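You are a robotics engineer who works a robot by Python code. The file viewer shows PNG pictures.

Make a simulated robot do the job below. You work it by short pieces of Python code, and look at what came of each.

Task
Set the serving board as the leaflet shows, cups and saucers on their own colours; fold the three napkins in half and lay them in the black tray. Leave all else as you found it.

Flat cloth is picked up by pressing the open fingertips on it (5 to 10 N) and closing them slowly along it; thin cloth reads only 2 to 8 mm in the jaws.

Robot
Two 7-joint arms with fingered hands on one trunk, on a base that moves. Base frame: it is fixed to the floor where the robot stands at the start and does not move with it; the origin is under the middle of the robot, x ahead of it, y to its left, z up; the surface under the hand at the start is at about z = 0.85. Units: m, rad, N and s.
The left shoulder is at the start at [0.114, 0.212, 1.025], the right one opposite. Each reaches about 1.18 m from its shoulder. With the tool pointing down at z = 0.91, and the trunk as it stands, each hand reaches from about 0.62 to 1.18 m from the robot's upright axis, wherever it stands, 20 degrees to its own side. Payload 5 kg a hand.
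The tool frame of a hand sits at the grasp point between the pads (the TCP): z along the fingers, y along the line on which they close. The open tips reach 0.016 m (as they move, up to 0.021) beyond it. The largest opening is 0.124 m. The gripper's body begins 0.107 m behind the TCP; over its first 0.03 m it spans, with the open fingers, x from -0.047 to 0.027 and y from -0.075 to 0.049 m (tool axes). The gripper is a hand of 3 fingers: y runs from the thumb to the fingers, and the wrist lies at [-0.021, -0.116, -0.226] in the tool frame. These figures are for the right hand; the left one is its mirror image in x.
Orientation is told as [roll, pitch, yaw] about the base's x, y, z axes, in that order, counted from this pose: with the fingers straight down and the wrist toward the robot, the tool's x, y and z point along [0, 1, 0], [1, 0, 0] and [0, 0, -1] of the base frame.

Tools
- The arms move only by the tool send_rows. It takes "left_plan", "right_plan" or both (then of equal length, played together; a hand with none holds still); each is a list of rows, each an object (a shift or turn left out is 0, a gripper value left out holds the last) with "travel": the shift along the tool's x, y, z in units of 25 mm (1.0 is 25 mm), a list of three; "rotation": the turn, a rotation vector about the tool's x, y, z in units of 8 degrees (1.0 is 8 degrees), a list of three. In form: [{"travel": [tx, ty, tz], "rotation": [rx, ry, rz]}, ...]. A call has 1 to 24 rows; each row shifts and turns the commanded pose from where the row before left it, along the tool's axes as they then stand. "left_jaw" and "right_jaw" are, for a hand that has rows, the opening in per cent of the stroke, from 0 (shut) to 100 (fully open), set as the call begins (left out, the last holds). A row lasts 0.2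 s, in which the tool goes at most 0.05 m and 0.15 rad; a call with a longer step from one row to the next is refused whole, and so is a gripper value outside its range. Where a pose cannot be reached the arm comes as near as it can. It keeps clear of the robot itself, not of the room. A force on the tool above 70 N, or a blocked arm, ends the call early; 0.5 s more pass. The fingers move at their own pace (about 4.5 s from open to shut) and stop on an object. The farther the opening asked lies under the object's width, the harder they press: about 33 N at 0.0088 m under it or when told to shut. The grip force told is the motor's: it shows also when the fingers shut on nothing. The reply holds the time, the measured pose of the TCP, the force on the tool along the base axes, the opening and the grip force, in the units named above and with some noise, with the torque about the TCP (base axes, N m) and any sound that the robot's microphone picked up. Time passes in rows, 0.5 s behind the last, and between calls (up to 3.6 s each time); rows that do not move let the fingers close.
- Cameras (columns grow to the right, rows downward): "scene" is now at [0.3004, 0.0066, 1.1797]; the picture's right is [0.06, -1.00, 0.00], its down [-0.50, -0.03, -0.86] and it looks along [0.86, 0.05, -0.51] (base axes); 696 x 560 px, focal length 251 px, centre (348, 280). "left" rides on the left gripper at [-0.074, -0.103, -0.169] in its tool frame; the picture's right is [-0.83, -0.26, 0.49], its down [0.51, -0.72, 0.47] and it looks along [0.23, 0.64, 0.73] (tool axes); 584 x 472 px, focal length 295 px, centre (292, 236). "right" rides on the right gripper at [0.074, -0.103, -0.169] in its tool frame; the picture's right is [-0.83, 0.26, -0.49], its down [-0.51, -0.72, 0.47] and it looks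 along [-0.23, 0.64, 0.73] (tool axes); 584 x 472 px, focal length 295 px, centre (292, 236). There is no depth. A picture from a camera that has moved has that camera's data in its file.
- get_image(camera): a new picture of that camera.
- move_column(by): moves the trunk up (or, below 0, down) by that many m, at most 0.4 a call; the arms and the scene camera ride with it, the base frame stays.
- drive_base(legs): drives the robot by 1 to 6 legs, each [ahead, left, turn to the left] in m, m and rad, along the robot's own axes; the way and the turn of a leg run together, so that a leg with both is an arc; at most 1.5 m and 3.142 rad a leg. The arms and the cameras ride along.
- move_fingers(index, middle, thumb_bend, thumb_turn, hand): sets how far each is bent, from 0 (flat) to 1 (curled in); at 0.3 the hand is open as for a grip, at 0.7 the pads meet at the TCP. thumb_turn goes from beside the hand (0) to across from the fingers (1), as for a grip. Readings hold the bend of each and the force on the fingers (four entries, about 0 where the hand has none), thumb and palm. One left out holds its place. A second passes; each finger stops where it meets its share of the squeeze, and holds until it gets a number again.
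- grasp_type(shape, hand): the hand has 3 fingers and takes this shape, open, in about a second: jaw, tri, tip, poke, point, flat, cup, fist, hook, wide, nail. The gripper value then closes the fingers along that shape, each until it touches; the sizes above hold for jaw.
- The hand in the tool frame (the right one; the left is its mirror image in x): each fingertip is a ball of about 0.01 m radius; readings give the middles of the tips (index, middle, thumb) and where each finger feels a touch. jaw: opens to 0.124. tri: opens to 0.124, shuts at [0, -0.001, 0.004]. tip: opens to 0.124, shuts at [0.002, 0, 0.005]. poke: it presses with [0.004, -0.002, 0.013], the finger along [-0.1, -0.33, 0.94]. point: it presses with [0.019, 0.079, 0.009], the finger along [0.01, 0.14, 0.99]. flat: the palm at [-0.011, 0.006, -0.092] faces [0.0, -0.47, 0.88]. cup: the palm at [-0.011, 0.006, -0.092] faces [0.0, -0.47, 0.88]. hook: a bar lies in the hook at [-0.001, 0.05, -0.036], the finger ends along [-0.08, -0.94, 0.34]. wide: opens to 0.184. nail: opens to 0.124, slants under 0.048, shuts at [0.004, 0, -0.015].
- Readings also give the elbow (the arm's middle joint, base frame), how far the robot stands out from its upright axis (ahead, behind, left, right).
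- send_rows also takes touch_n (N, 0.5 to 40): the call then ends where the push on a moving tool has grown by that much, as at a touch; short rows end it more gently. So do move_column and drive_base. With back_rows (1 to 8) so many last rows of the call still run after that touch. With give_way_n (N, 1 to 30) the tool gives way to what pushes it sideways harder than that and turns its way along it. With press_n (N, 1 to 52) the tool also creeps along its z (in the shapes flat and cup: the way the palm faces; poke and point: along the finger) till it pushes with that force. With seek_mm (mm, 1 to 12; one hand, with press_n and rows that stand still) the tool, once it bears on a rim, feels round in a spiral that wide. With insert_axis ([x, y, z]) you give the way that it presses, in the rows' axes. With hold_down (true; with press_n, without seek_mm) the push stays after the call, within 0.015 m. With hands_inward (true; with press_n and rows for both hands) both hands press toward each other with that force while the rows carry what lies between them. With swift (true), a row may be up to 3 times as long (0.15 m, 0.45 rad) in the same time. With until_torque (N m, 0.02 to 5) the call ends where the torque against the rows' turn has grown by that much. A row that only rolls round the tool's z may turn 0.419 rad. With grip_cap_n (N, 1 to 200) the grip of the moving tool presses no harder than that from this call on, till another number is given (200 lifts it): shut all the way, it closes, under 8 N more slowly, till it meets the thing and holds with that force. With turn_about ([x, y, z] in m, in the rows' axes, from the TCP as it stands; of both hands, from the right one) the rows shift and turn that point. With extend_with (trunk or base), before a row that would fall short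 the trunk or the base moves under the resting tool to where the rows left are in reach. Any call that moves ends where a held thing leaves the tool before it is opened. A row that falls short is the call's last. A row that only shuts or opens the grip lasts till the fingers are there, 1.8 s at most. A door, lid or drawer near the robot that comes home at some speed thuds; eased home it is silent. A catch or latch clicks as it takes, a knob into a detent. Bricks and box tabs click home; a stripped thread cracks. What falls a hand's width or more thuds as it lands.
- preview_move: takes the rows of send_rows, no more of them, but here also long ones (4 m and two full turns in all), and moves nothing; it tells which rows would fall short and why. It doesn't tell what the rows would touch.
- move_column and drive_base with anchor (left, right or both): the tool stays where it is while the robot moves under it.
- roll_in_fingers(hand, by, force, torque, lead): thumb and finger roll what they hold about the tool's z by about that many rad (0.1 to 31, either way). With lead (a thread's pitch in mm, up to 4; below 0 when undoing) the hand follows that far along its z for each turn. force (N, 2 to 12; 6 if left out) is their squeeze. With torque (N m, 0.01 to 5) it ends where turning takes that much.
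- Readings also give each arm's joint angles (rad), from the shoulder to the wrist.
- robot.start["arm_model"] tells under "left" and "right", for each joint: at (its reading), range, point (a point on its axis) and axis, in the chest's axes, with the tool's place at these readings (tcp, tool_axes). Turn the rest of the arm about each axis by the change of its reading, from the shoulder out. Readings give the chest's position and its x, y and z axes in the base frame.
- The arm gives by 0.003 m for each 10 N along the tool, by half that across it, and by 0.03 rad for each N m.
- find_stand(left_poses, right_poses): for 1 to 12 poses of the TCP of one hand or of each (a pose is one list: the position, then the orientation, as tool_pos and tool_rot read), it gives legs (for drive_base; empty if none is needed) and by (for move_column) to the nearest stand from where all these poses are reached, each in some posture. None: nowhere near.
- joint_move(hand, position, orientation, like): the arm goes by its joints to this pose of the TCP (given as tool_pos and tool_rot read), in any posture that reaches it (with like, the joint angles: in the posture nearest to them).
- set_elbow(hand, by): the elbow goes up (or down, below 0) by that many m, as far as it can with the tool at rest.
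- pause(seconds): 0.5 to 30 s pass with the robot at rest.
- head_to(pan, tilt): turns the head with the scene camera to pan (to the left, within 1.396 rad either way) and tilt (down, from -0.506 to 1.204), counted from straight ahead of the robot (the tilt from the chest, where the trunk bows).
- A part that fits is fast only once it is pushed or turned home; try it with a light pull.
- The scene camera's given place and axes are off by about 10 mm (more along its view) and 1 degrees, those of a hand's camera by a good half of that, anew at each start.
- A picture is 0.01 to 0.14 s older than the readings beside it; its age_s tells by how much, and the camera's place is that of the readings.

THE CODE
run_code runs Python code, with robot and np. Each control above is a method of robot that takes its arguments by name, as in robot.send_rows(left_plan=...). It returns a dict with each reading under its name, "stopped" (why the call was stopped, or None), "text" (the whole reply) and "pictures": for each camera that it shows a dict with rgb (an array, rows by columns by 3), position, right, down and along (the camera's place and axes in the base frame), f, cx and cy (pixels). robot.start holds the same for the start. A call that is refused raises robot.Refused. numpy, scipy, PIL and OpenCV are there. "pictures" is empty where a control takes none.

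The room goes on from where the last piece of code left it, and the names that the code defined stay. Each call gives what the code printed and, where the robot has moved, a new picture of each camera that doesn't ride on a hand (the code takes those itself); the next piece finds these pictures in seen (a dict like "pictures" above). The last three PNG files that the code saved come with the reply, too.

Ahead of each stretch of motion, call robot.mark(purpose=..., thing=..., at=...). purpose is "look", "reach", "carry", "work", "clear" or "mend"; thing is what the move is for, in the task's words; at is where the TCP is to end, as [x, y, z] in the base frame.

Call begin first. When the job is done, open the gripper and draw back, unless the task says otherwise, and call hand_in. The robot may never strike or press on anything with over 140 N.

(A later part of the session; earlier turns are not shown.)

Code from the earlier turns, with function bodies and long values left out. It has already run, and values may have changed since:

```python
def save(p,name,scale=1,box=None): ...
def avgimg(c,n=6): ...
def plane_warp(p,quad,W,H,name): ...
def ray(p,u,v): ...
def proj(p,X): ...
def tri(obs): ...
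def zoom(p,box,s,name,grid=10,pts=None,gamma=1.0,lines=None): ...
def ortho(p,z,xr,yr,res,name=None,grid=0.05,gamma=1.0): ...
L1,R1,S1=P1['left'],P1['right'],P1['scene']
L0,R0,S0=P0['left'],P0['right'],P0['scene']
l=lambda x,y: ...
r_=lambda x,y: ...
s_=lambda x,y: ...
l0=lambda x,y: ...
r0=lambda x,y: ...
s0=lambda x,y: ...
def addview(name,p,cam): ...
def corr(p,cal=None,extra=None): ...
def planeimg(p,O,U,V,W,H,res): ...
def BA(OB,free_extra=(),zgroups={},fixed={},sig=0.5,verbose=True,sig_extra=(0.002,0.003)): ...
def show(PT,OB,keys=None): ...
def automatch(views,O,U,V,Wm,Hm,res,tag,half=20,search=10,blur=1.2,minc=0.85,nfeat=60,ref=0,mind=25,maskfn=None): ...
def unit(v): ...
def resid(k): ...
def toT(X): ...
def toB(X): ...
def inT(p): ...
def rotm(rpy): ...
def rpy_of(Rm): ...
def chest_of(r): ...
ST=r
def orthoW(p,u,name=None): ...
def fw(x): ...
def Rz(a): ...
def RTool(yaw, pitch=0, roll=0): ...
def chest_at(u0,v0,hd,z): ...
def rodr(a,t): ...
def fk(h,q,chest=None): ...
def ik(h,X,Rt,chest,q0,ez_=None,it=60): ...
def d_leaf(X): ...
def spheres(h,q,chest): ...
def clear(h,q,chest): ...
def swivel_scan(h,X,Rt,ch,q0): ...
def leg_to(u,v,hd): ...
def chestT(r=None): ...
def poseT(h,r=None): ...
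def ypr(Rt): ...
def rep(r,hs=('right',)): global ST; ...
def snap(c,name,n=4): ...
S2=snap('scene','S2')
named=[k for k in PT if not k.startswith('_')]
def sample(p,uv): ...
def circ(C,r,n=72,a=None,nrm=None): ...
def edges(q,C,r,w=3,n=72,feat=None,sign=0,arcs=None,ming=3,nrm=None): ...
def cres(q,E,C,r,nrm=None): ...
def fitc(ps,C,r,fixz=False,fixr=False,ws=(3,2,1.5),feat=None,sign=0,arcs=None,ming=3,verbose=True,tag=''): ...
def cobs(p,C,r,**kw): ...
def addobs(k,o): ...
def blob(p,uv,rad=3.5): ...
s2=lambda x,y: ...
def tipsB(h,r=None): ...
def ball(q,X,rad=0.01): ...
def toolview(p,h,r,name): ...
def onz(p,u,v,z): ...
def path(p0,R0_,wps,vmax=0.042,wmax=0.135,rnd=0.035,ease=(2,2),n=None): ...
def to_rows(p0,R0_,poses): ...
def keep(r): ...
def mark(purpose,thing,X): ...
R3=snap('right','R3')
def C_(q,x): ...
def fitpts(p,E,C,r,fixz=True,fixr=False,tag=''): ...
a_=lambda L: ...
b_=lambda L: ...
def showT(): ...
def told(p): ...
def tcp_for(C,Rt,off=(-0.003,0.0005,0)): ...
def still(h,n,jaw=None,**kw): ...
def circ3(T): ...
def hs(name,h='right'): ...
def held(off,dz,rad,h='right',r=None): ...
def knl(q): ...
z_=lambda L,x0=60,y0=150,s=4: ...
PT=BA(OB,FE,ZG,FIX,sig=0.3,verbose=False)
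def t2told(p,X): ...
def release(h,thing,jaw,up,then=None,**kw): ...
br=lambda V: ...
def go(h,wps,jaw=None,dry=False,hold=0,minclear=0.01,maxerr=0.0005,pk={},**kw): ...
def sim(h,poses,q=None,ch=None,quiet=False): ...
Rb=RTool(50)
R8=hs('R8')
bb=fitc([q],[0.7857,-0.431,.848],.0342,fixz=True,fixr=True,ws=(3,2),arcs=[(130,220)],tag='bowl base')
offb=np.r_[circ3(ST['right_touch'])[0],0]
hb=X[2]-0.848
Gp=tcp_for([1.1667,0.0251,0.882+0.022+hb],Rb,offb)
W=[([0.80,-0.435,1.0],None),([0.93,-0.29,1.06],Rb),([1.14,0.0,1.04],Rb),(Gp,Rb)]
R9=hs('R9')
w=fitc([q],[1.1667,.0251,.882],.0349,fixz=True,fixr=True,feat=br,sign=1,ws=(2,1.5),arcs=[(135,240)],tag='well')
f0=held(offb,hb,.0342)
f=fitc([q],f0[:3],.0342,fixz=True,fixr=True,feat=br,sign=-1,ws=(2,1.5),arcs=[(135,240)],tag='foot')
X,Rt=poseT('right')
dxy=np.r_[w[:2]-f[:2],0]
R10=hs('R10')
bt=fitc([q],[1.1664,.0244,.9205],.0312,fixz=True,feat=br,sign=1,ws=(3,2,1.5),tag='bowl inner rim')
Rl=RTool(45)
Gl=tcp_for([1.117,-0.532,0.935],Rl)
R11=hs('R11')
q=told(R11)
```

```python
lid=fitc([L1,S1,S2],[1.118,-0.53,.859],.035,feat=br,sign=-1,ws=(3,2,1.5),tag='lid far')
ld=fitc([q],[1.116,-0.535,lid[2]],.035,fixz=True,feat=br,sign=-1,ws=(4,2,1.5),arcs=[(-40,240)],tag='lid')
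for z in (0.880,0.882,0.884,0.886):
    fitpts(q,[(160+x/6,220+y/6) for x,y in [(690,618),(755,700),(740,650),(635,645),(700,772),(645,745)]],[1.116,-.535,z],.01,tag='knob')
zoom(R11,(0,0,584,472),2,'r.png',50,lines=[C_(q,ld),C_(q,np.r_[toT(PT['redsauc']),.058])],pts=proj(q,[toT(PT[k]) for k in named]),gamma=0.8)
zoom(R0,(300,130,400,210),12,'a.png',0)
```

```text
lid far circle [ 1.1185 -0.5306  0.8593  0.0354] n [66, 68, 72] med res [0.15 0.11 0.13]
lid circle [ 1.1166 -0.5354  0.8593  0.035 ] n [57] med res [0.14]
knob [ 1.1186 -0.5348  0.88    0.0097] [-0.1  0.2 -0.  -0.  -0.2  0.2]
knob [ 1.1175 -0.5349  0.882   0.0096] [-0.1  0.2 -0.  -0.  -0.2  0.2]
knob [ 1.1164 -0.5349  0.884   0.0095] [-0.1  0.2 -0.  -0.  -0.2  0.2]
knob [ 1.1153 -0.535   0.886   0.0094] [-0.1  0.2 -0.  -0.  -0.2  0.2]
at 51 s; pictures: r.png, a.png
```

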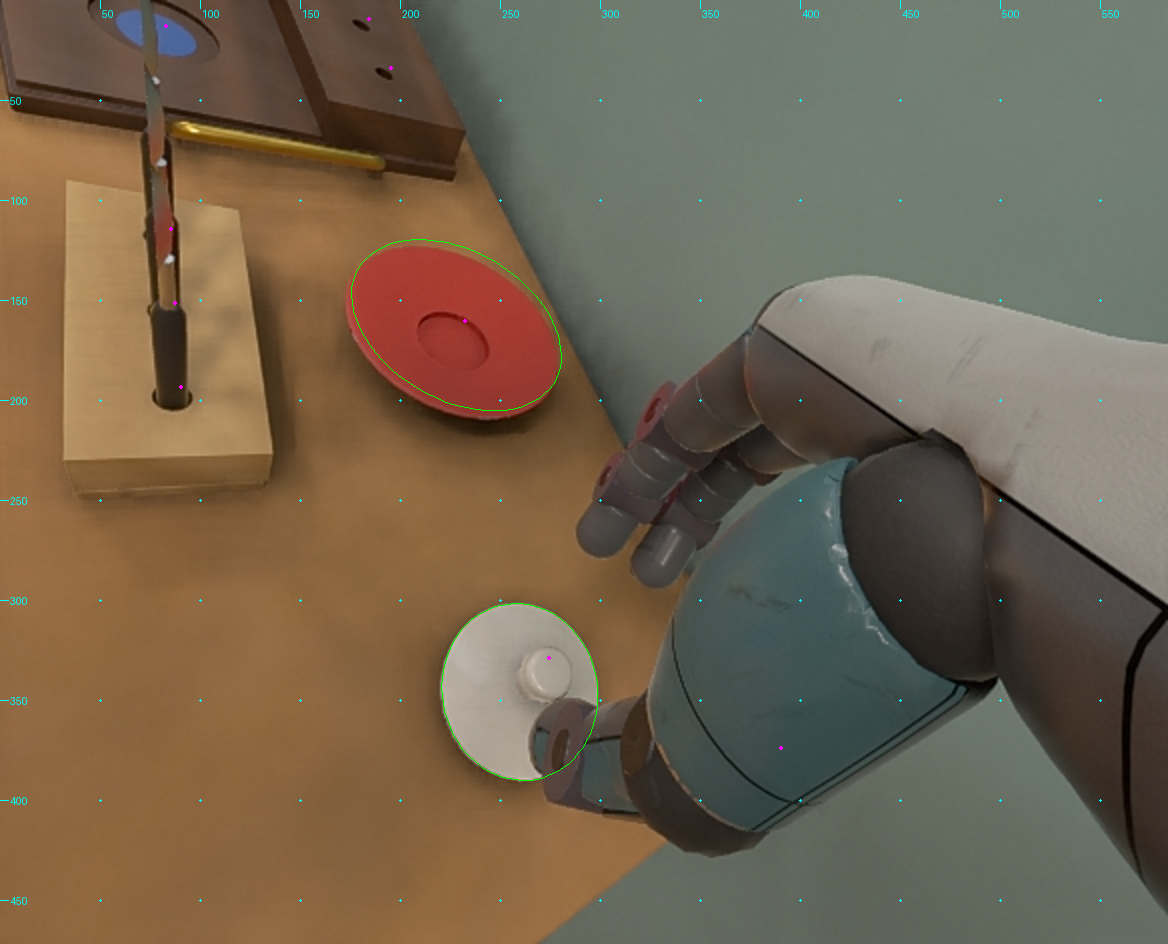

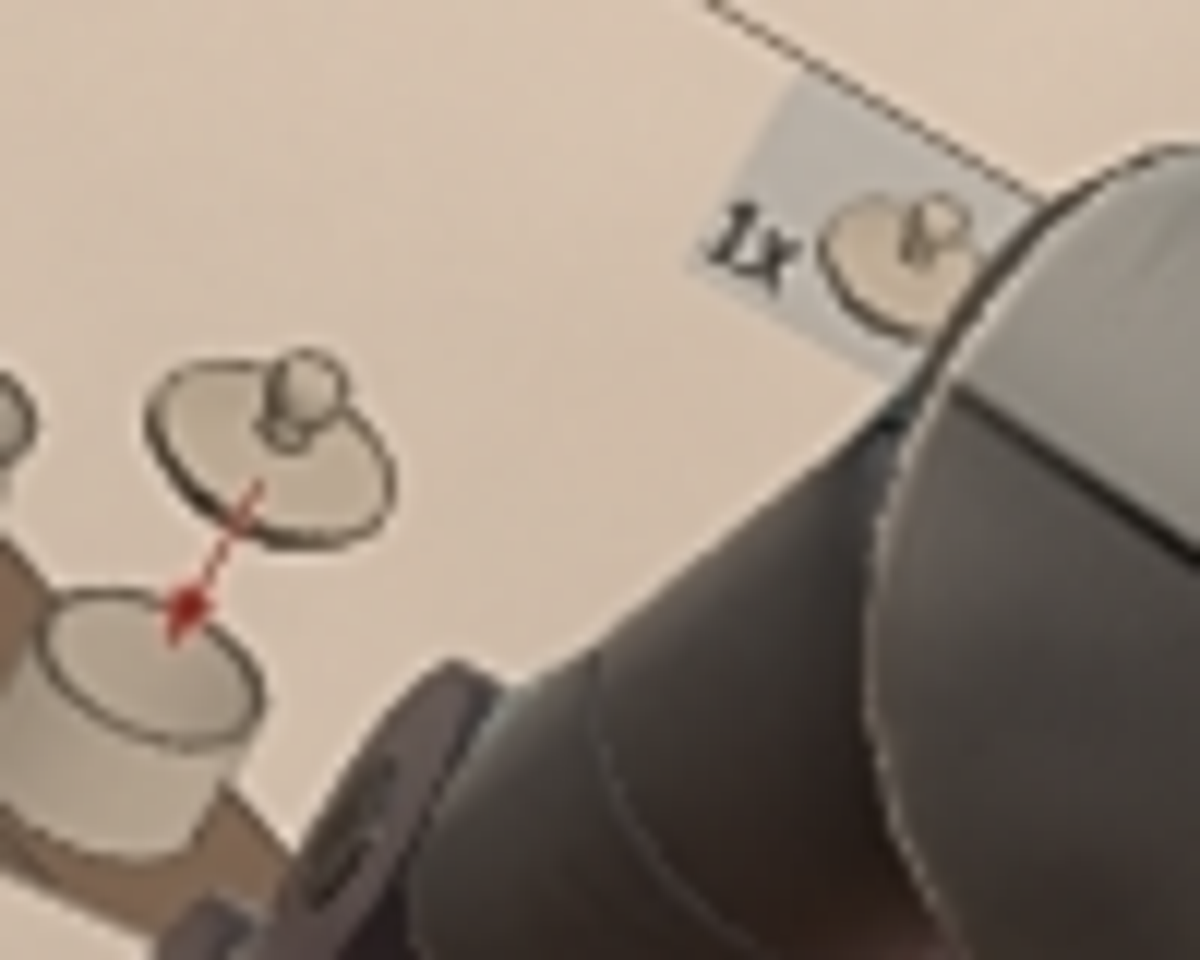

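```python
G=tcp_for([1.1172,-0.5353,0.8828],Rl,(-0.0035,0.001,0))
mark('reach','lid of the sugar bowl',G)
go('right',[(G+[0,0,0.03],Rl),(G,Rl)],jaw=28,pk=dict(vmax=0.016,rnd=0.015))
r=still('right',3,jaw=0,grip_cap_n=10)
print(ST.get('right_touch'))
R12=hs('R12');q=told(R12)
ld=fitc([q],[1.1172,-0.5353,.858],.035,fixz=True,feat=br,sign=-1,ws=(4,2,1.5),arcs=[(70,230)],tag='lid')
zoom(R12,(200,200,400,400),6,'r.png',10,lines=[C_(q,ld)],gamma=1)
```

```text
sim rows 6 clear leaflet/wall/table [0.323 0.068 0.079] at [0 0 5] err 0.0000 margin 0.94 q [ 1.23  1.51 -1.49  1.52  1.84 -0.46 -0.42] elbow [ 0.7  -0.81  1.32]
t 52.9 stopped None
   ["right joints allow a turn about the tool's z of: [0.0, -2.618]"]
  right [ 1.1136 -0.5334  0.8826] ypr [45.1  0.1  0. ] F [ 0.1 -0.5  0.1] gap 0.035 gf 0.0 [0.0, 0.1, 0.0, 0.0, 0.1, 0.0] elbow [ 0.7  -0.81  1.32] clear [0.327 0.069 0.078] q [ 1.21  1.5  -1.47  1.52  1.84 -0.46 -0.42]
t 54.9 stopped None
   ["right joints allow a turn about the tool's z of: [0.0, -2.618]"]
  right [ 1.1133 -0.5329  0.8836] ypr [45.  0.  0.] F [ 0.1 -0.   1.4] gap 0.0087 gf 6.8 [3.4, 4.0, 0.0, 0.0, 4.7, 0.1] elbow [ 0.7  -0.81  1.32] clear [0.327 0.069 0.08 ] q [ 1.21  1.51 -1.47  1.52  1.83 -0.46 -0.41]
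  tips [[0.0086, 0.0067, 0.0045], [-0.0162, 0.0153, 0.0039], [0.0011, -0.0162, 0.003]]
[[0.0017, 0.0019, 0.0056], [-0.0136, 0.0081, 0.0058], [-0.0034, -0.0091, 0.005]]
lid circle [ 1.1161 -0.5392  0.858   0.0349] n [27] med res [0.18]
at 55 s; pictures: scene, r.png
```

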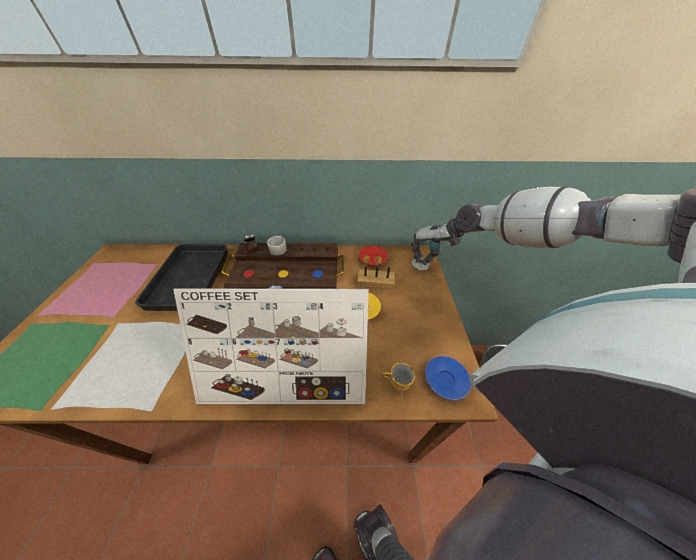

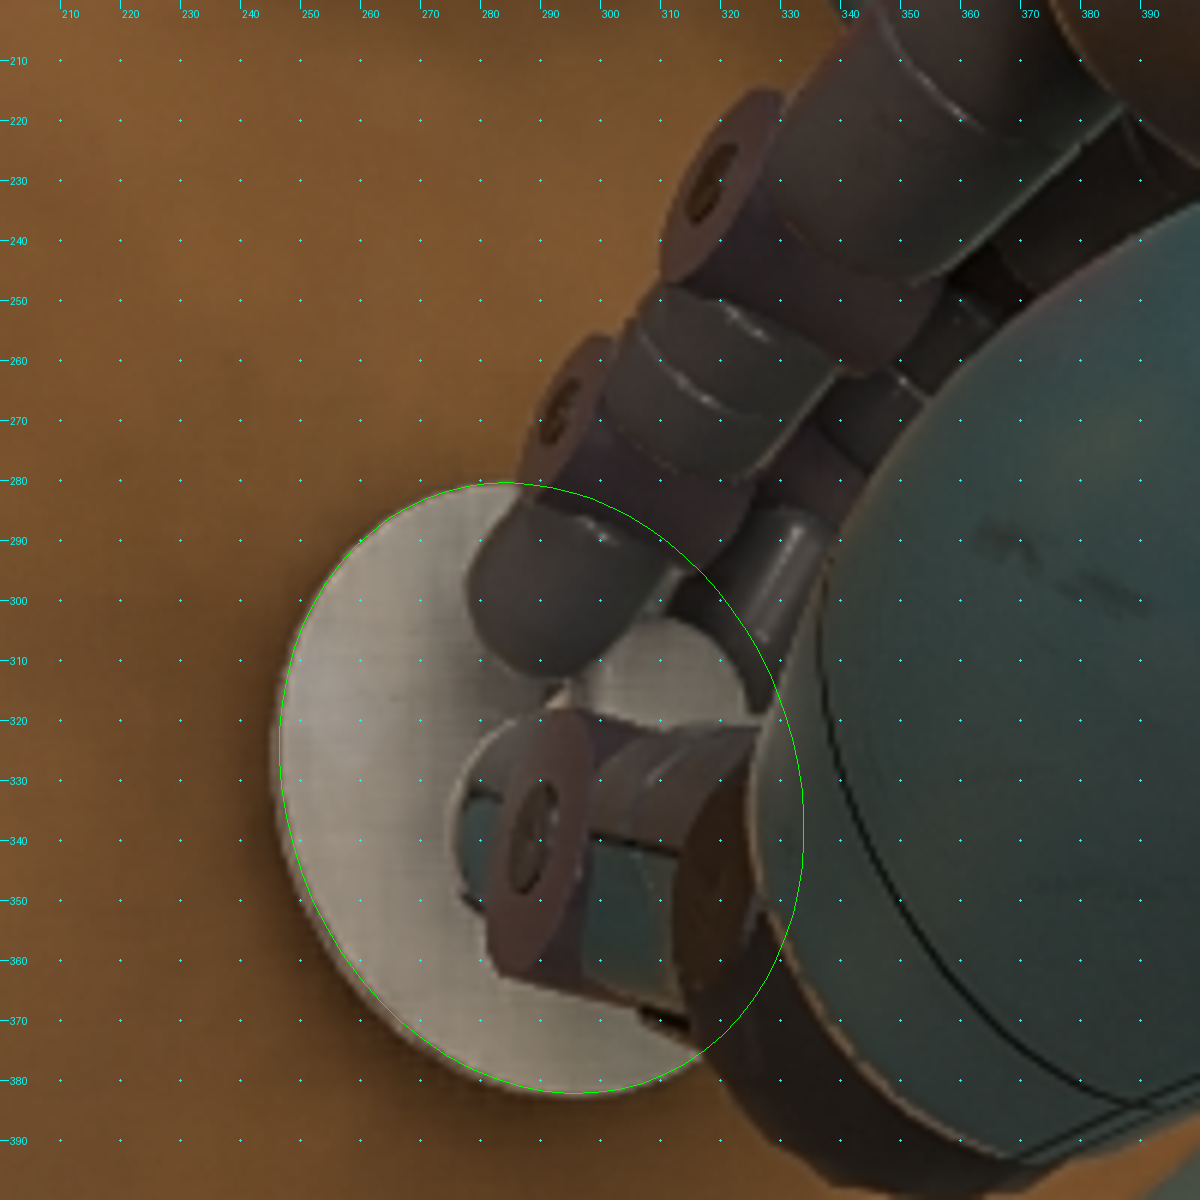

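```python
r=robot.get_image(camera='right');print(r['t'],r.get('right_fingertips'),r.get('right_touch'),r.get('right_finger forces'),list(r.keys())[:8])
print(circ3(ST['right_touch']))
X,Rt=poseT('right');print((ld[:3]-X)@Rt)
```

```text
Traceback (most recent call last):
  File "code37", line 2, in <module>
    r=robot.get_image(camera='right');print(r['t'],r.get('right_fingertips'),r.get('right_touch'),r.get('right_finger forces'),list(r.keys())[:8])
                                            ~^^^^^
KeyError: 't'
at 55 s; pictures: none, as the robot has not moved
```

```python
print(circ3(ST['right_touch']))
X,Rt=poseT('right');offl=(ld[:3]-X)@Rt;print(offl)
mark('carry','lid of the sugar bowl',[1.16,0.03,0.97])
go('right',[(X+[0,0,0.025],Rt)],pk=dict(vmax=0.012,ease=(2,0)))
print(ST['right_fingertips'],ST.get('right_touch'))
R13=hs('R13');q=told(R13)
zoom(R13,(200,200,400,400),6,'r.png',10,lines=[C_(q,held(offl,0,.035))],gamma=1)
```

```text
(array([-0.0081, -0.0002]), np.float64(0.010010579058882129))
[-0.0064 -0.0024  0.0256]
  sim rows 4 clear leaflet/wall/table [0.325 0.069 0.082] at [3 1 0] err 0.0000 margin 0.97 q [ 1.23  1.53 -1.45  1.55  1.81 -0.5  -0.38] elbow [ 0.7  -0.82  1.33]
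t 56.2 stopped None
   ["right joints allow a turn about the tool's z of: [0.0, -2.618]"]
  right [ 1.1143 -0.5329  0.9076] ypr [45.   0.1  0. ] F [ 0.1 -0.4 -1. ] gap 0.0078 gf 9.8 [2.9, 6.1, 0.0, 0.1, 7.4, 0.1] elbow [ 0.7  -0.82  1.32] clear [0.326 0.069 0.103] q [ 1.23  1.53 -1.44  1.54  1.81 -0.5  -0.38]
[[0.0086, 0.0072, 0.004], [-0.0152, 0.0152, 0.0047], [0.0011, -0.0162, 0.003]] [[0.0021, 0.0032, 0.0065], [-0.0123, 0.0085, 0.0062], [-0.0031, -0.0076, 0.0045]]
at 56 s; pictures: scene, r.png
```

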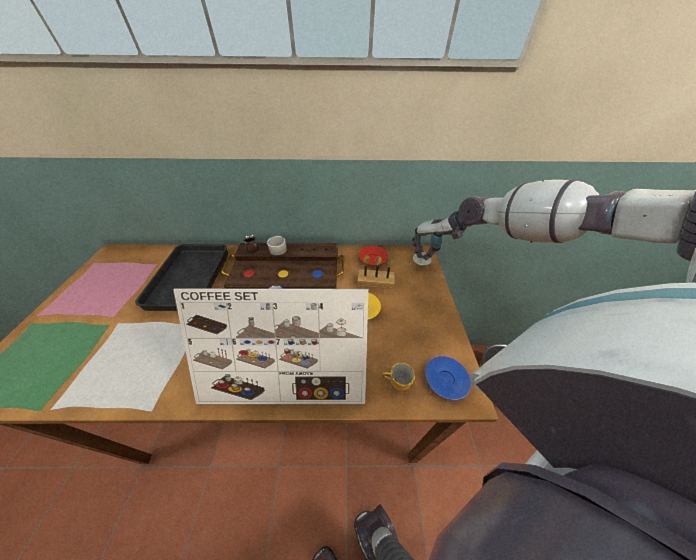

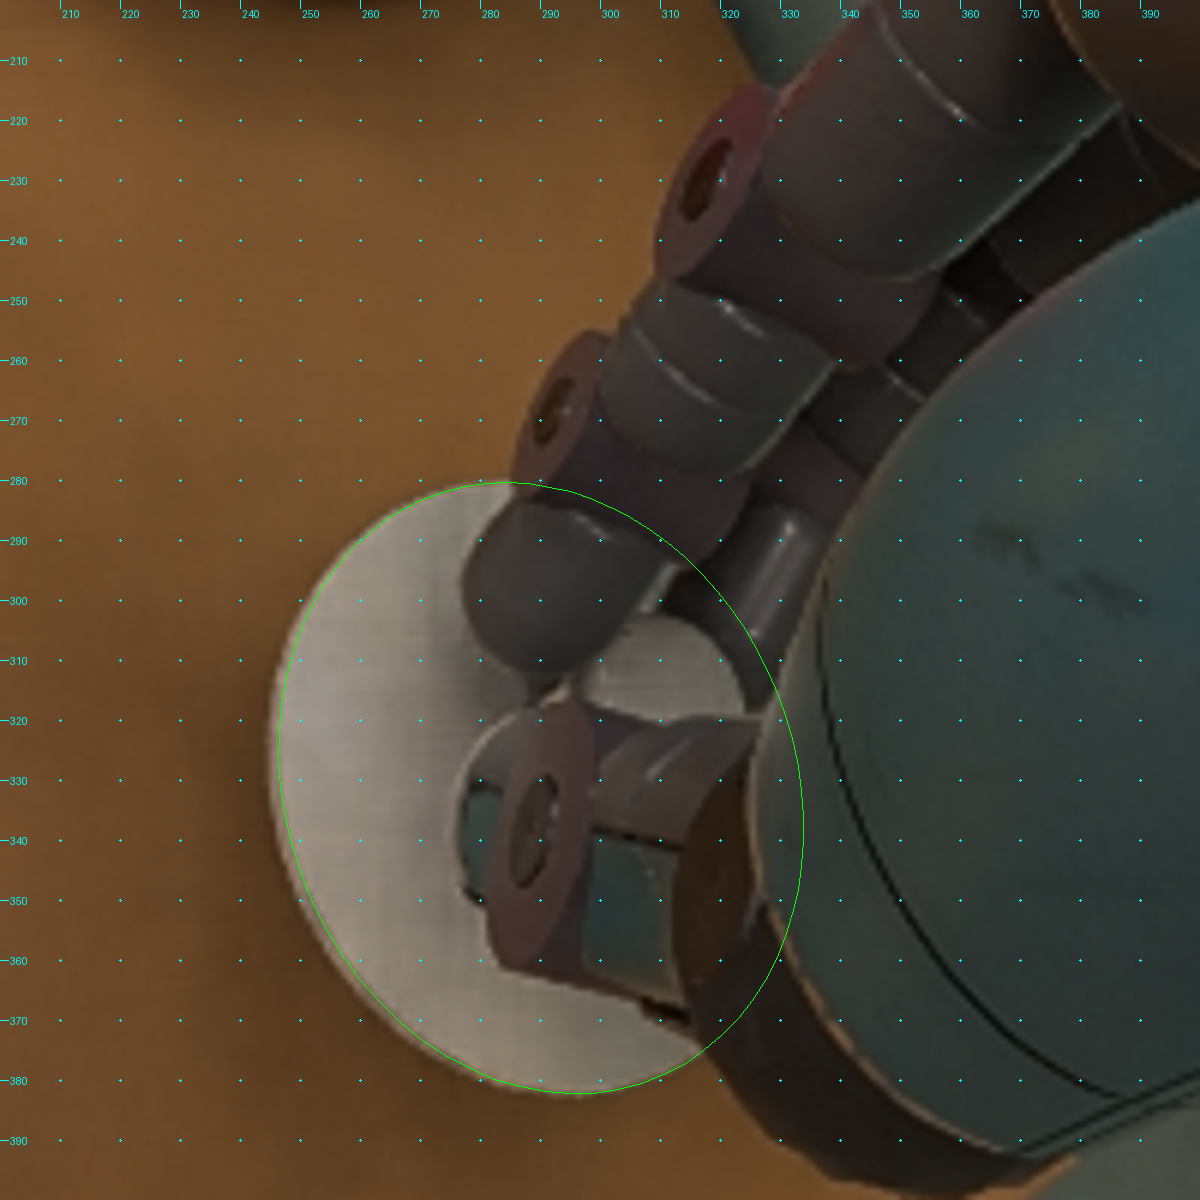

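```python
ld=fitc([q],held([-0.0074,-0.001,0.028],0,.035)[:3],.0355,fixz=True,feat=br,sign=-1,ws=(3,2,1.5),arcs=[(80,260)],tag='lid');X,Rt=poseT('right');offl=(ld[:3]-X)@Rt;print(offl)
Rl2=RTool(50);Gp=tcp_for([1.166,0.0246,0.948],Rl2,offl)
mark('carry','lid of the sugar bowl',Gp)
go('right',[([1.125,-0.51,1.01],Rl),([1.15,-0.05,1.03],Rl2),(Gp+[0,0,0.03],Rl2),(Gp,Rl2)],pk=dict(vmax=0.038))
R14=hs('R14');q=told(R14)
zoom(R14,(60,150,400,472),4,'r.png',20,lines=[C_(q,[1.166,.0246,.9205,.034]),C_(q,held(offl,0,ld[3])),C_(q,[1.0544,.1165,.8563,.018]),C_(q,[1.0548,-.0114,.8563,.018])],gamma=0.9)
```

```text
lid circle [ 1.1172 -0.5389  0.8796  0.0353] n [36] med res [0.2]
[-0.0063 -0.0021  0.028 ]
  sim rows 20 clear leaflet/wall/table [0.12  0.022 0.116] at [19 19  0] err 0.0000 margin 0.87 q [ 1.51  0.62 -1.36  1.15  1.18 -0.87  0.27] elbow [ 0.86 -0.44  1.24]
t 60.7 stopped None
   ["right joints allow a turn about the tool's z of: [2.094, -1.047]"]
  right [1.1622 0.0293 0.9782] ypr [50.1  0.   0.1] F [ 0.3 -0.1 -0.5] gap 0.0069 gf 10.2 [3.6, 7.7, 0.1, 0.0, 8.6, 0.0] elbow [ 0.87 -0.44  1.24] clear [0.123 0.022 0.174] q [ 1.52  0.62 -1.37  1.15  1.19 -0.87  0.27]
at 61 s; pictures: scene, r.png
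```

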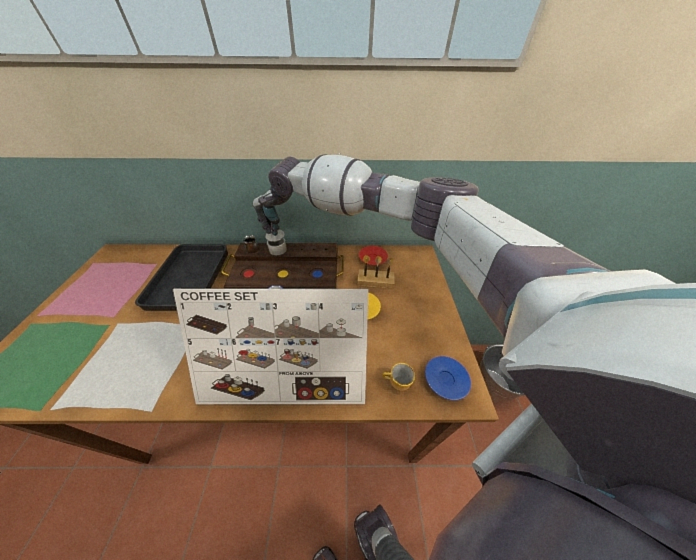

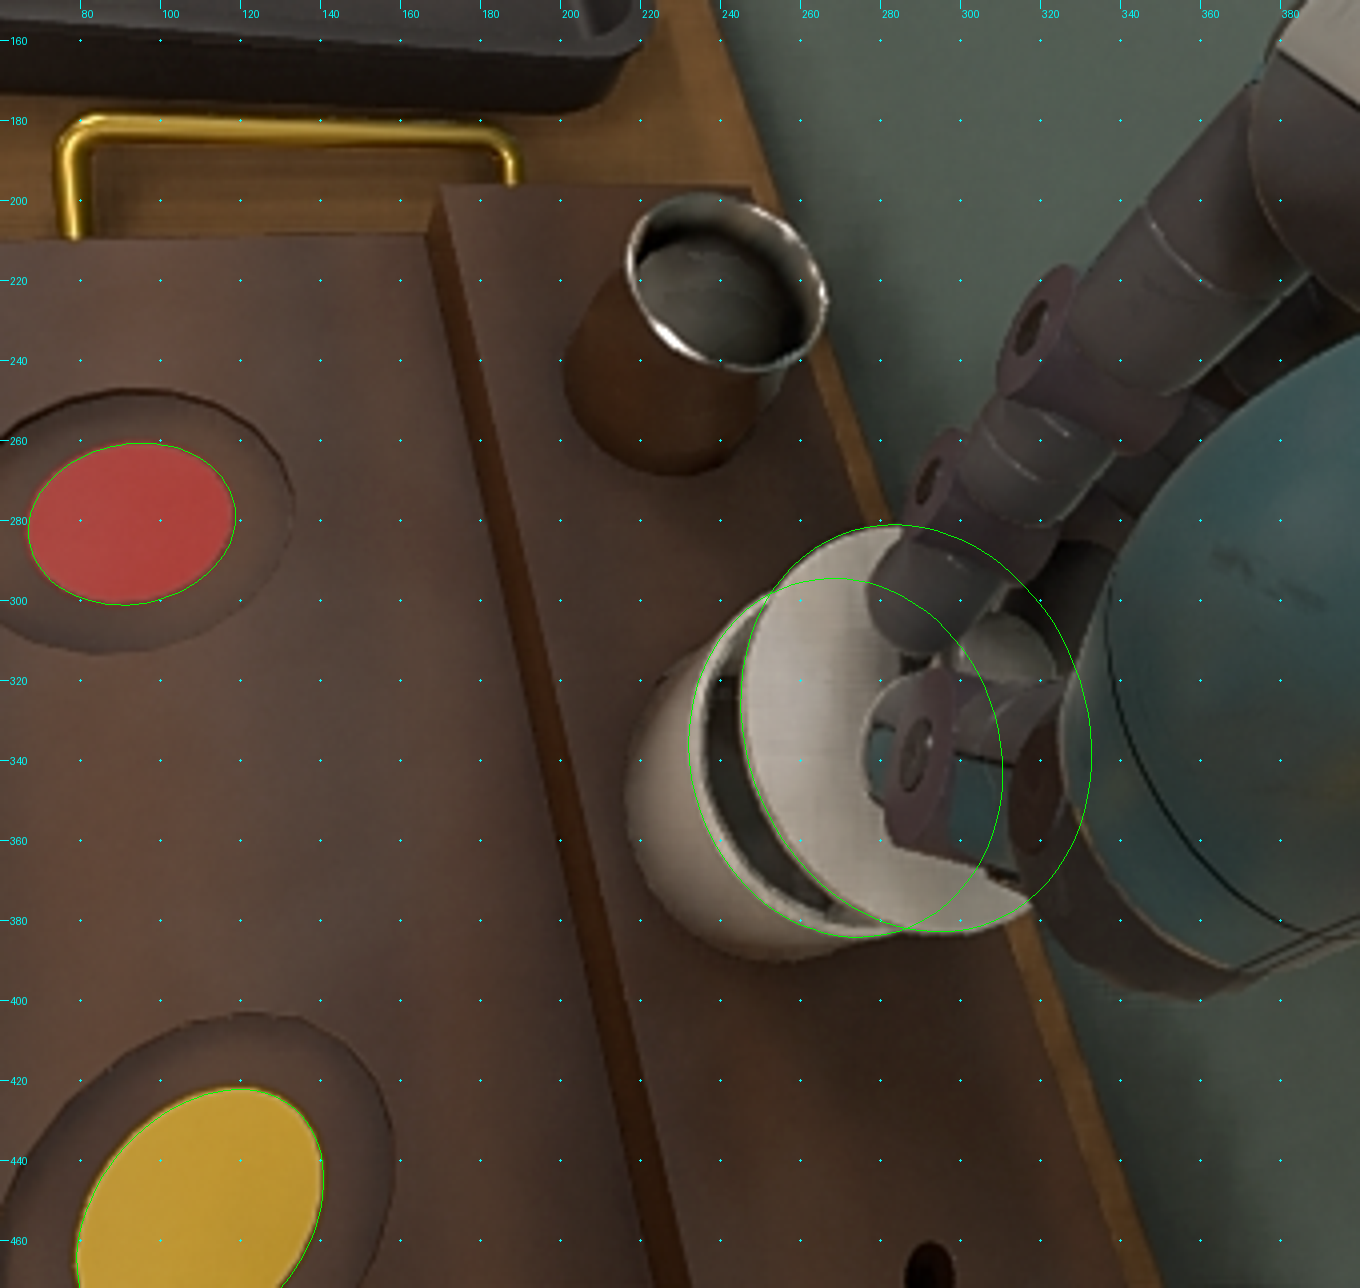

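```python
X,Rt=poseT('right');f=held(offl,0,.035);dxy=np.r_[1.1659-f[0],0.0245-f[1],0];print(dxy)
mark('carry','lid of the sugar bowl',X+dxy+[0,0,-0.03])
r=go('right',[(X+dxy+[0,0,-0.01],Rt),(X+dxy+[0,0,-0.038],Rt)],pk=dict(vmax=0.004,rnd=0.004,ease=(0,0)),touch_n=3)
print(held(offl,0,.035),ST.get('right_touch'))
R15=hs('R15');q=told(R15)
zoom(R15,(200,200,400,420),5,'r.png',20,lines=[C_(q,held(offl,0,ld[3]))],gamma=0.9)
```

```text
[0.0003 0.0008 0.    ]
  sim rows 10 clear leaflet/wall/table [0.109 0.022 0.136] at [9 4 9] err 0.0000 margin 1.01 q [ 1.48  0.6  -1.38  1.11  1.18 -0.82  0.26] elbow [ 0.86 -0.44  1.23]
t 63.1 stopped stopped in row 10 (right hand): the force on the tool changed by as much as was asked; the commanded pose now lies on the row's line, as far along as the tool got
   ["right joints allow a turn about the tool's z of: [1.92, -1.047]", "stopped in row 10 (right hand): the force on the tool changed by as much as was asked; the commanded pose now lies on the row's line, as far along as the tool got"]
  right [1.1625 0.0311 0.9502] ypr [50.1  0.   0.1] F [ 0.2 -0.2  0.3] gap 0.0074 gf 10.1 [2.8, 8.1, 0.0, 0.1, 9.0, 0.1] elbow [ 0.86 -0.44  1.23] clear [0.111 0.023 0.146] q [ 1.48  0.61 -1.37  1.12  1.18 -0.84  0.26]
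[1.166  0.0255 0.9222 0.035 ] [[0.0019, 0.0034, 0.0065], [-0.0114, 0.0082, 0.0059], [-0.0036, -0.0091, 0.003]]
at 63 s; pictures: scene, r.png
```

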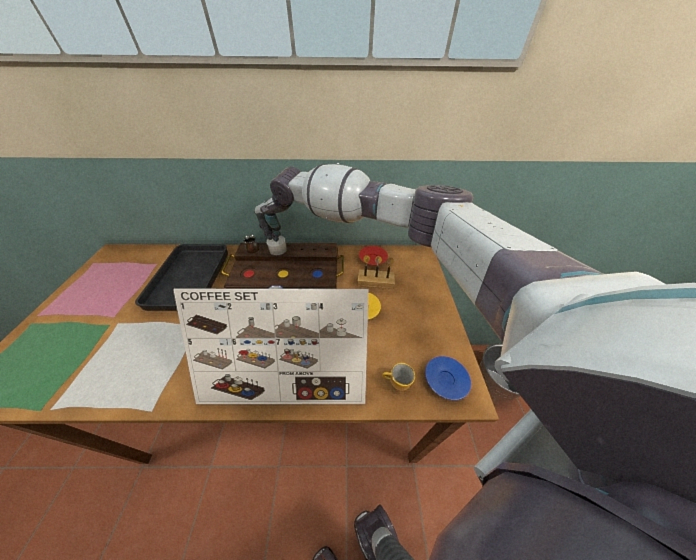

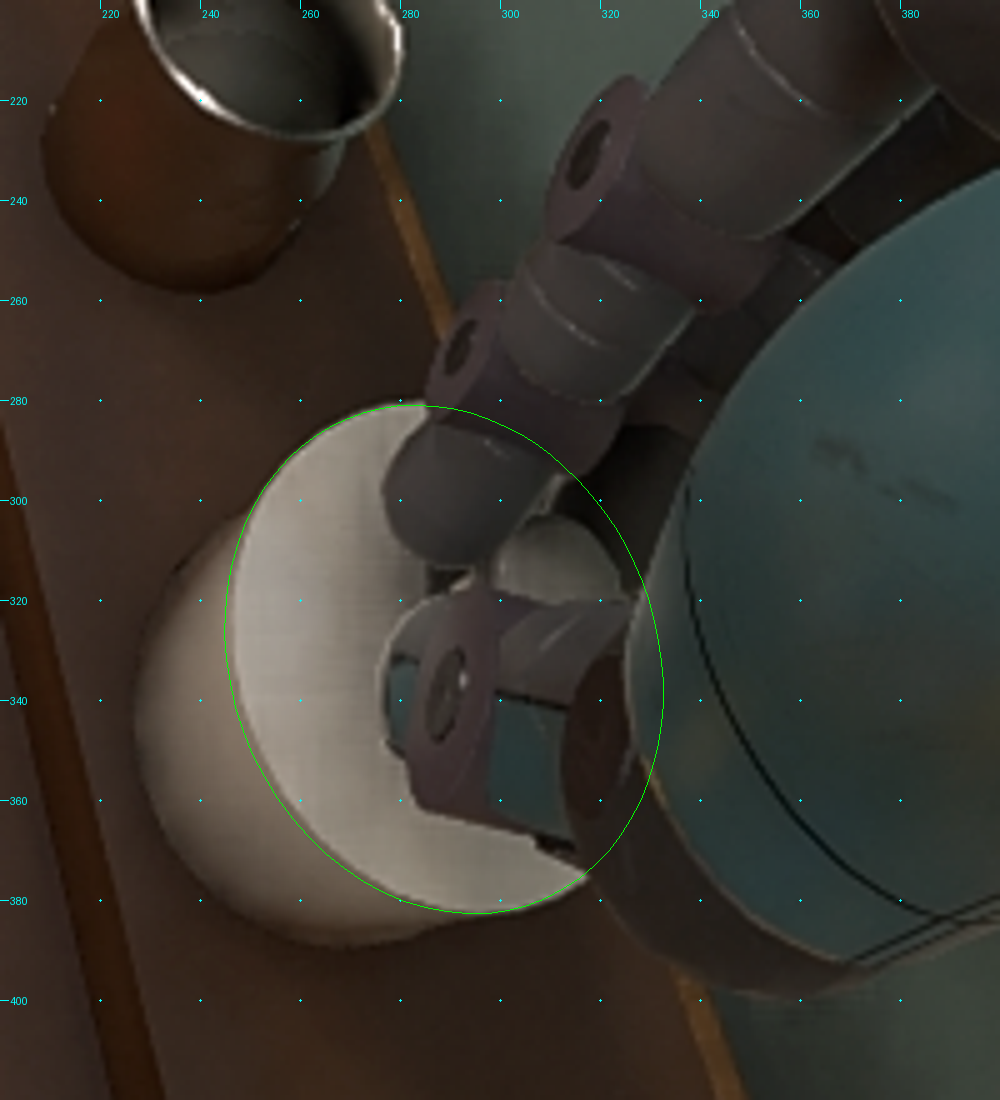

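```python
X,Rt=poseT('right');E=np.array([1.12,-0.02,1.03]);mark('clear','lid of the sugar bowl',E)
poses=[(X,Rt)]+path(X,Rt,[(X+[0,0,0.04],Rt),(E,RTool(42))],vmax=0.03,rnd=0.02,ease=(2,0));sim('right',poses)
rep(robot.send_rows(right_plan=to_rows(X,Rt,poses),right_jaw=30.0))
R16=hs('R16');q=told(R16)
zoom(R16,(150,150,450,472),3,'a.png',20,lines=[C_(q,[1.166,.0246,.9222,.0353])],pts=proj(q,[toT(PT[k])+[0,-.004,-.003] for k in named]),gamma=0.8)
zoom(R3,(270,85,370,215),9,'b.png',10,gamma=0.7)
zoom(S2,(350,248,400,292),20,'c.png',10,gamma=0.8)
```

```text
sim rows 6 clear leaflet/wall/table [0.111 0.022 0.146] at [0 0 0] err 0.0000 margin 1.00 q [ 1.54  0.78 -1.37  1.45  1.04 -1.01  0.59] elbow [ 0.86 -0.52  1.26]
t 66.1 stopped None
   ["right joints allow a turn about the tool's z of: [2.618, -1.745]"]
  right [ 1.1196 -0.0198  1.0297] ypr [42.   0.  -0.1] F [ 0.  -0.4 -0.5] gap 0.0381 gf 0.0 [0.0, 0.1, 0.0, 0.0, 0.1, 0.0] elbow [ 0.86 -0.52  1.26] clear [0.159 0.062 0.225] q [ 1.54  0.78 -1.36  1.46  1.04 -1.01  0.59]
at 66 s; pictures: scene, a.png, b.png, c.png
```

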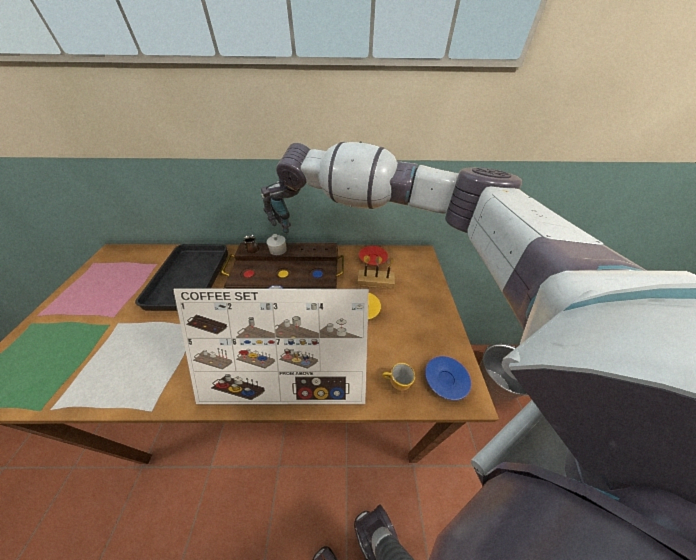

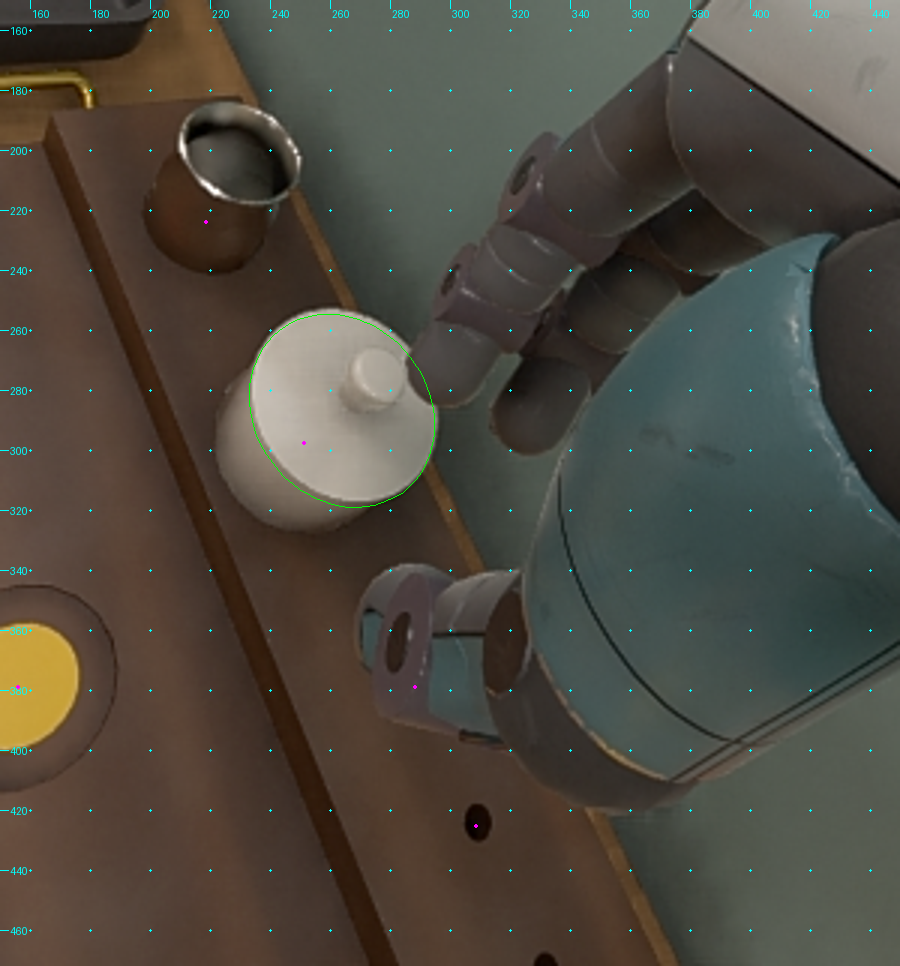

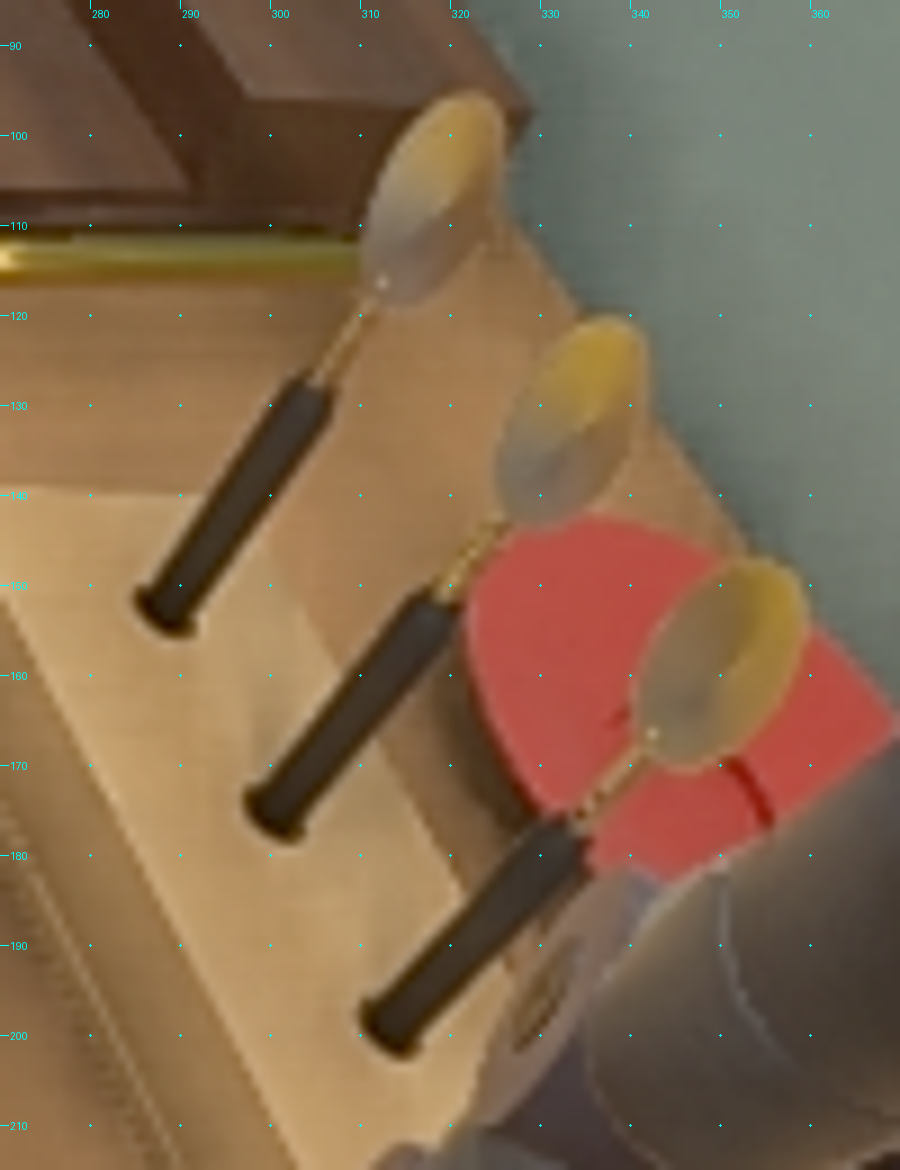

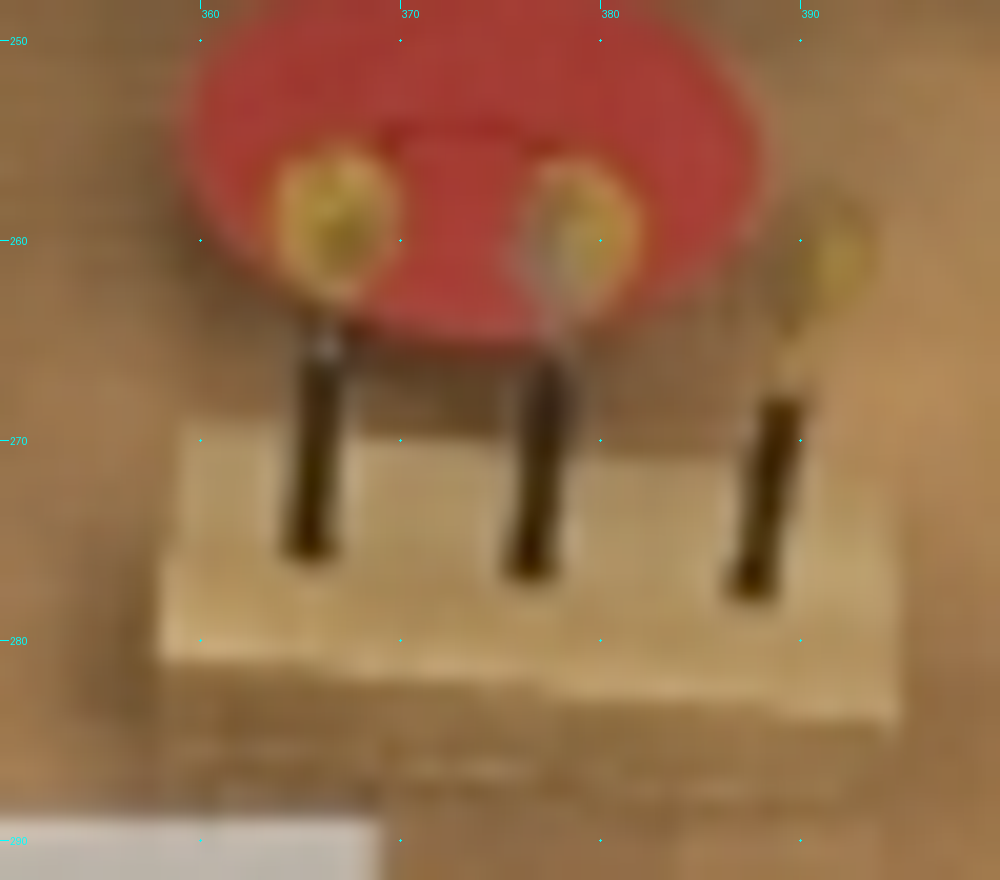

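```python
r3=lambda x,y:(inT(R3),270+x/9,85+y/9); l1=lambda x,y:(inT(L1),480+x/10,10+y/10); s2_=lambda x,y:(inT(S2),350+x/20,248+y/20)
for nm,o in {'top1':[r3(313,388),l1(355,703),s2_(325,355)],'top2':[r3(442,601),l1(524,585),s2_(552,372)],'top3':[r3(567,832),l1(695,465),s2_(782,400)],
 'bowl1':[r3(434,198),l1(375,572),s2_(335,222)],'bowl2':[r3(573,420),l1(553,450),s2_(580,240)],'bowl3':[r3(722,663),l1(735,328),s2_(820,258)],'tip1':[r3(485,95),l1(405,505)]}.items(): print(nm,*tri(o))
h2=fitc([q],toT(PT['h2'])+[0,-.004,-.003],.0047,fixz=True,feat=br,sign=1,ws=(2,1.5),tag='h2')
q11=told(R11)
hs3=fitpts(q11,[(152/2,397/2),(172/2,411/2),(192/2,398/2),(160/2,407/2),(186/2,407/2)],[1.02,-.395,.876],.005,tag='stand hole')
print('handle width',31/2/295*np.linalg.norm(q11['position']-[1.02,-.395,.89])*0.83)
zoom(R11,(50,60,130,220),7,'a.png',10,gamma=0.7)
```

```text
top1 [ 1.03   -0.3107  0.925 ] [[0.5, -0.1], [0.1, 0.1], [-0.0, 0.1]]
top2 [ 1.0256 -0.3504  0.9255] [[0.2, -0.3], [-0.1, 0.2], [0.1, 0.1]]
top3 [ 1.0206 -0.39    0.9249] [[0.5, -0.4], [0.1, 0.7], [0.2, -0.2]]
bowl1 [ 1.0277 -0.3105  0.959 ] [[0.0, -0.0], [0.1, 0.3], [0.0, -0.2]]
bowl2 [ 1.0227 -0.3508  0.9594] [[0.1, 0.3], [0.2, 0.0], [-0.1, -0.1]]
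bowl3 [ 1.018  -0.3908  0.9592] [[-0.2, 0.3], [0.1, -0.2], [-0.1, -0.0]]
tip1 [ 1.023  -0.3113  0.9763] [[0.2, -0.1], [0.0, 0.1]]
h2 circle [ 1.1692 -0.1182  0.8817  0.0055] n [72] med res [0.09]
stand hole [ 1.0178 -0.3936  0.876   0.006 ] [-0.  -0.2 -0.   0.1  0.1]
handle width 0.01098489256007646
at 66 s; pictures: a.png
```

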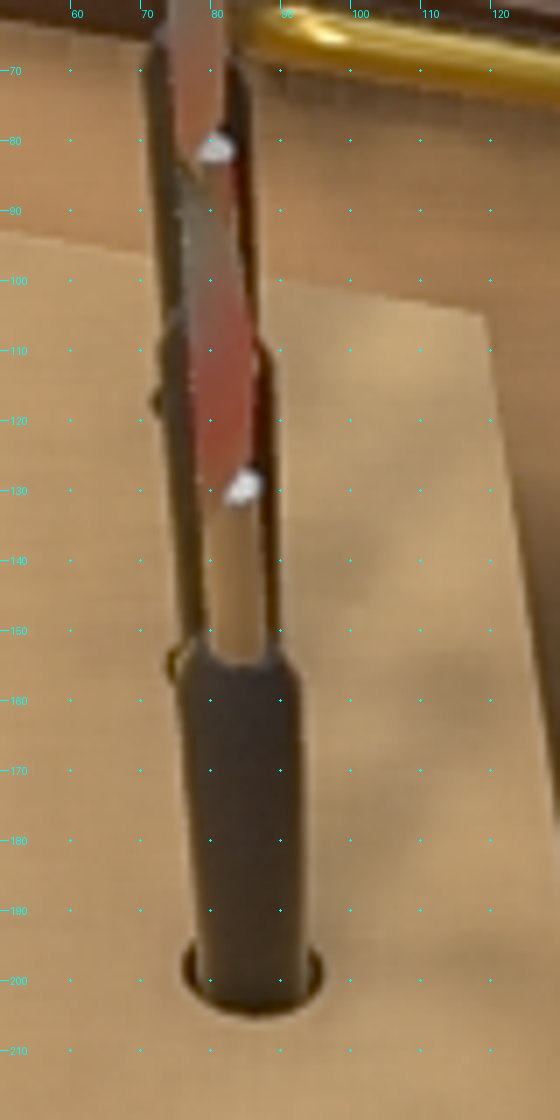

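```python
SP=[np.array([1.030,-0.3106]),np.array([1.0256,-0.3504]),np.array([1.0208,-0.390])];DT=np.array([-0.002,-0.004])
Rs=RTool(20);G=tcp_for(np.r_[SP[0]+DT,0.995],Rs,(0.003,0,0))
mark('reach','first spoon',G)
r=robot.grasp_type(shape='tip',hand='right');rep(r);print(ST['right_fingertips'],ST['right_bend'])
go('right',[([1.05,-0.24,1.04],RTool(25)),(G+[0,0,0.025],Rs),(G,Rs)],jaw=32,pk=dict(vmax=0.026))
print(ST['right_fingertips'],ST['right_bend'])
R17=hs('R17');q=told(R17)
def vline(q,c,z0,z1): return proj(q,[np.r_[c,z0],np.r_[c,z1]])
zoom(R17,(150,150,450,472),4,'r.png',20,lines=[vline(q,s+DT,0.876,0.923) for s in SP],gamma=0.8)
```

```text
t 67.0 stopped None
  right [ 1.1192 -0.0204  1.0299] ypr [42.  -0.2 -0.1] F [0.1 0.2 0.1] gap 0.1161 gf 0.1 [0.0, 0.0, 0.0, 0.0, 0.0, 0.0] elbow [ 0.86 -0.52  1.26] clear [0.158 0.062 0.225] q [ 1.53  0.78 -1.36  1.46  1.03 -1.01  0.59]
[[0.0008, 0.0678, 0.0045], [-0.0129, -0.0054, -0.0546], [0.0002, -0.0714, 0.0028]] [0.31, 0.92, 0.33, 0.97]
  sim rows 15 clear leaflet/wall/table [0.131 0.065 0.191] at [14  0 14] err 0.0000 margin 0.49 q [ 1.36  1.38 -1.38  2.02  0.82 -1.02  1.08] elbow [ 0.75 -0.77  1.3 ]
t 70.7 stopped None
   ["right joints allow a turn about the tool's z of: [2.094, -3.665]"]
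  right [ 1.0293 -0.3165  0.9949] ypr [19.9  0.   0.1] F [ 0.   0.  -0.2] gap 0.0424 gf 0.1 [0.0, 0.0, 0.0, 0.0, 0.0, 0.1] elbow [ 0.75 -0.77  1.3 ] clear [0.131 0.145 0.191] q [ 1.35  1.38 -1.36  2.03  0.82 -1.02  1.08]
[[0.0004, 0.0301, 0.0046], [-0.0129, -0.0033, -0.0567], [0.0002, -0.0306, 0.0029]] [0.56, 0.93, 0.56, 1.0]
at 71 s; pictures: scene, r.png
```

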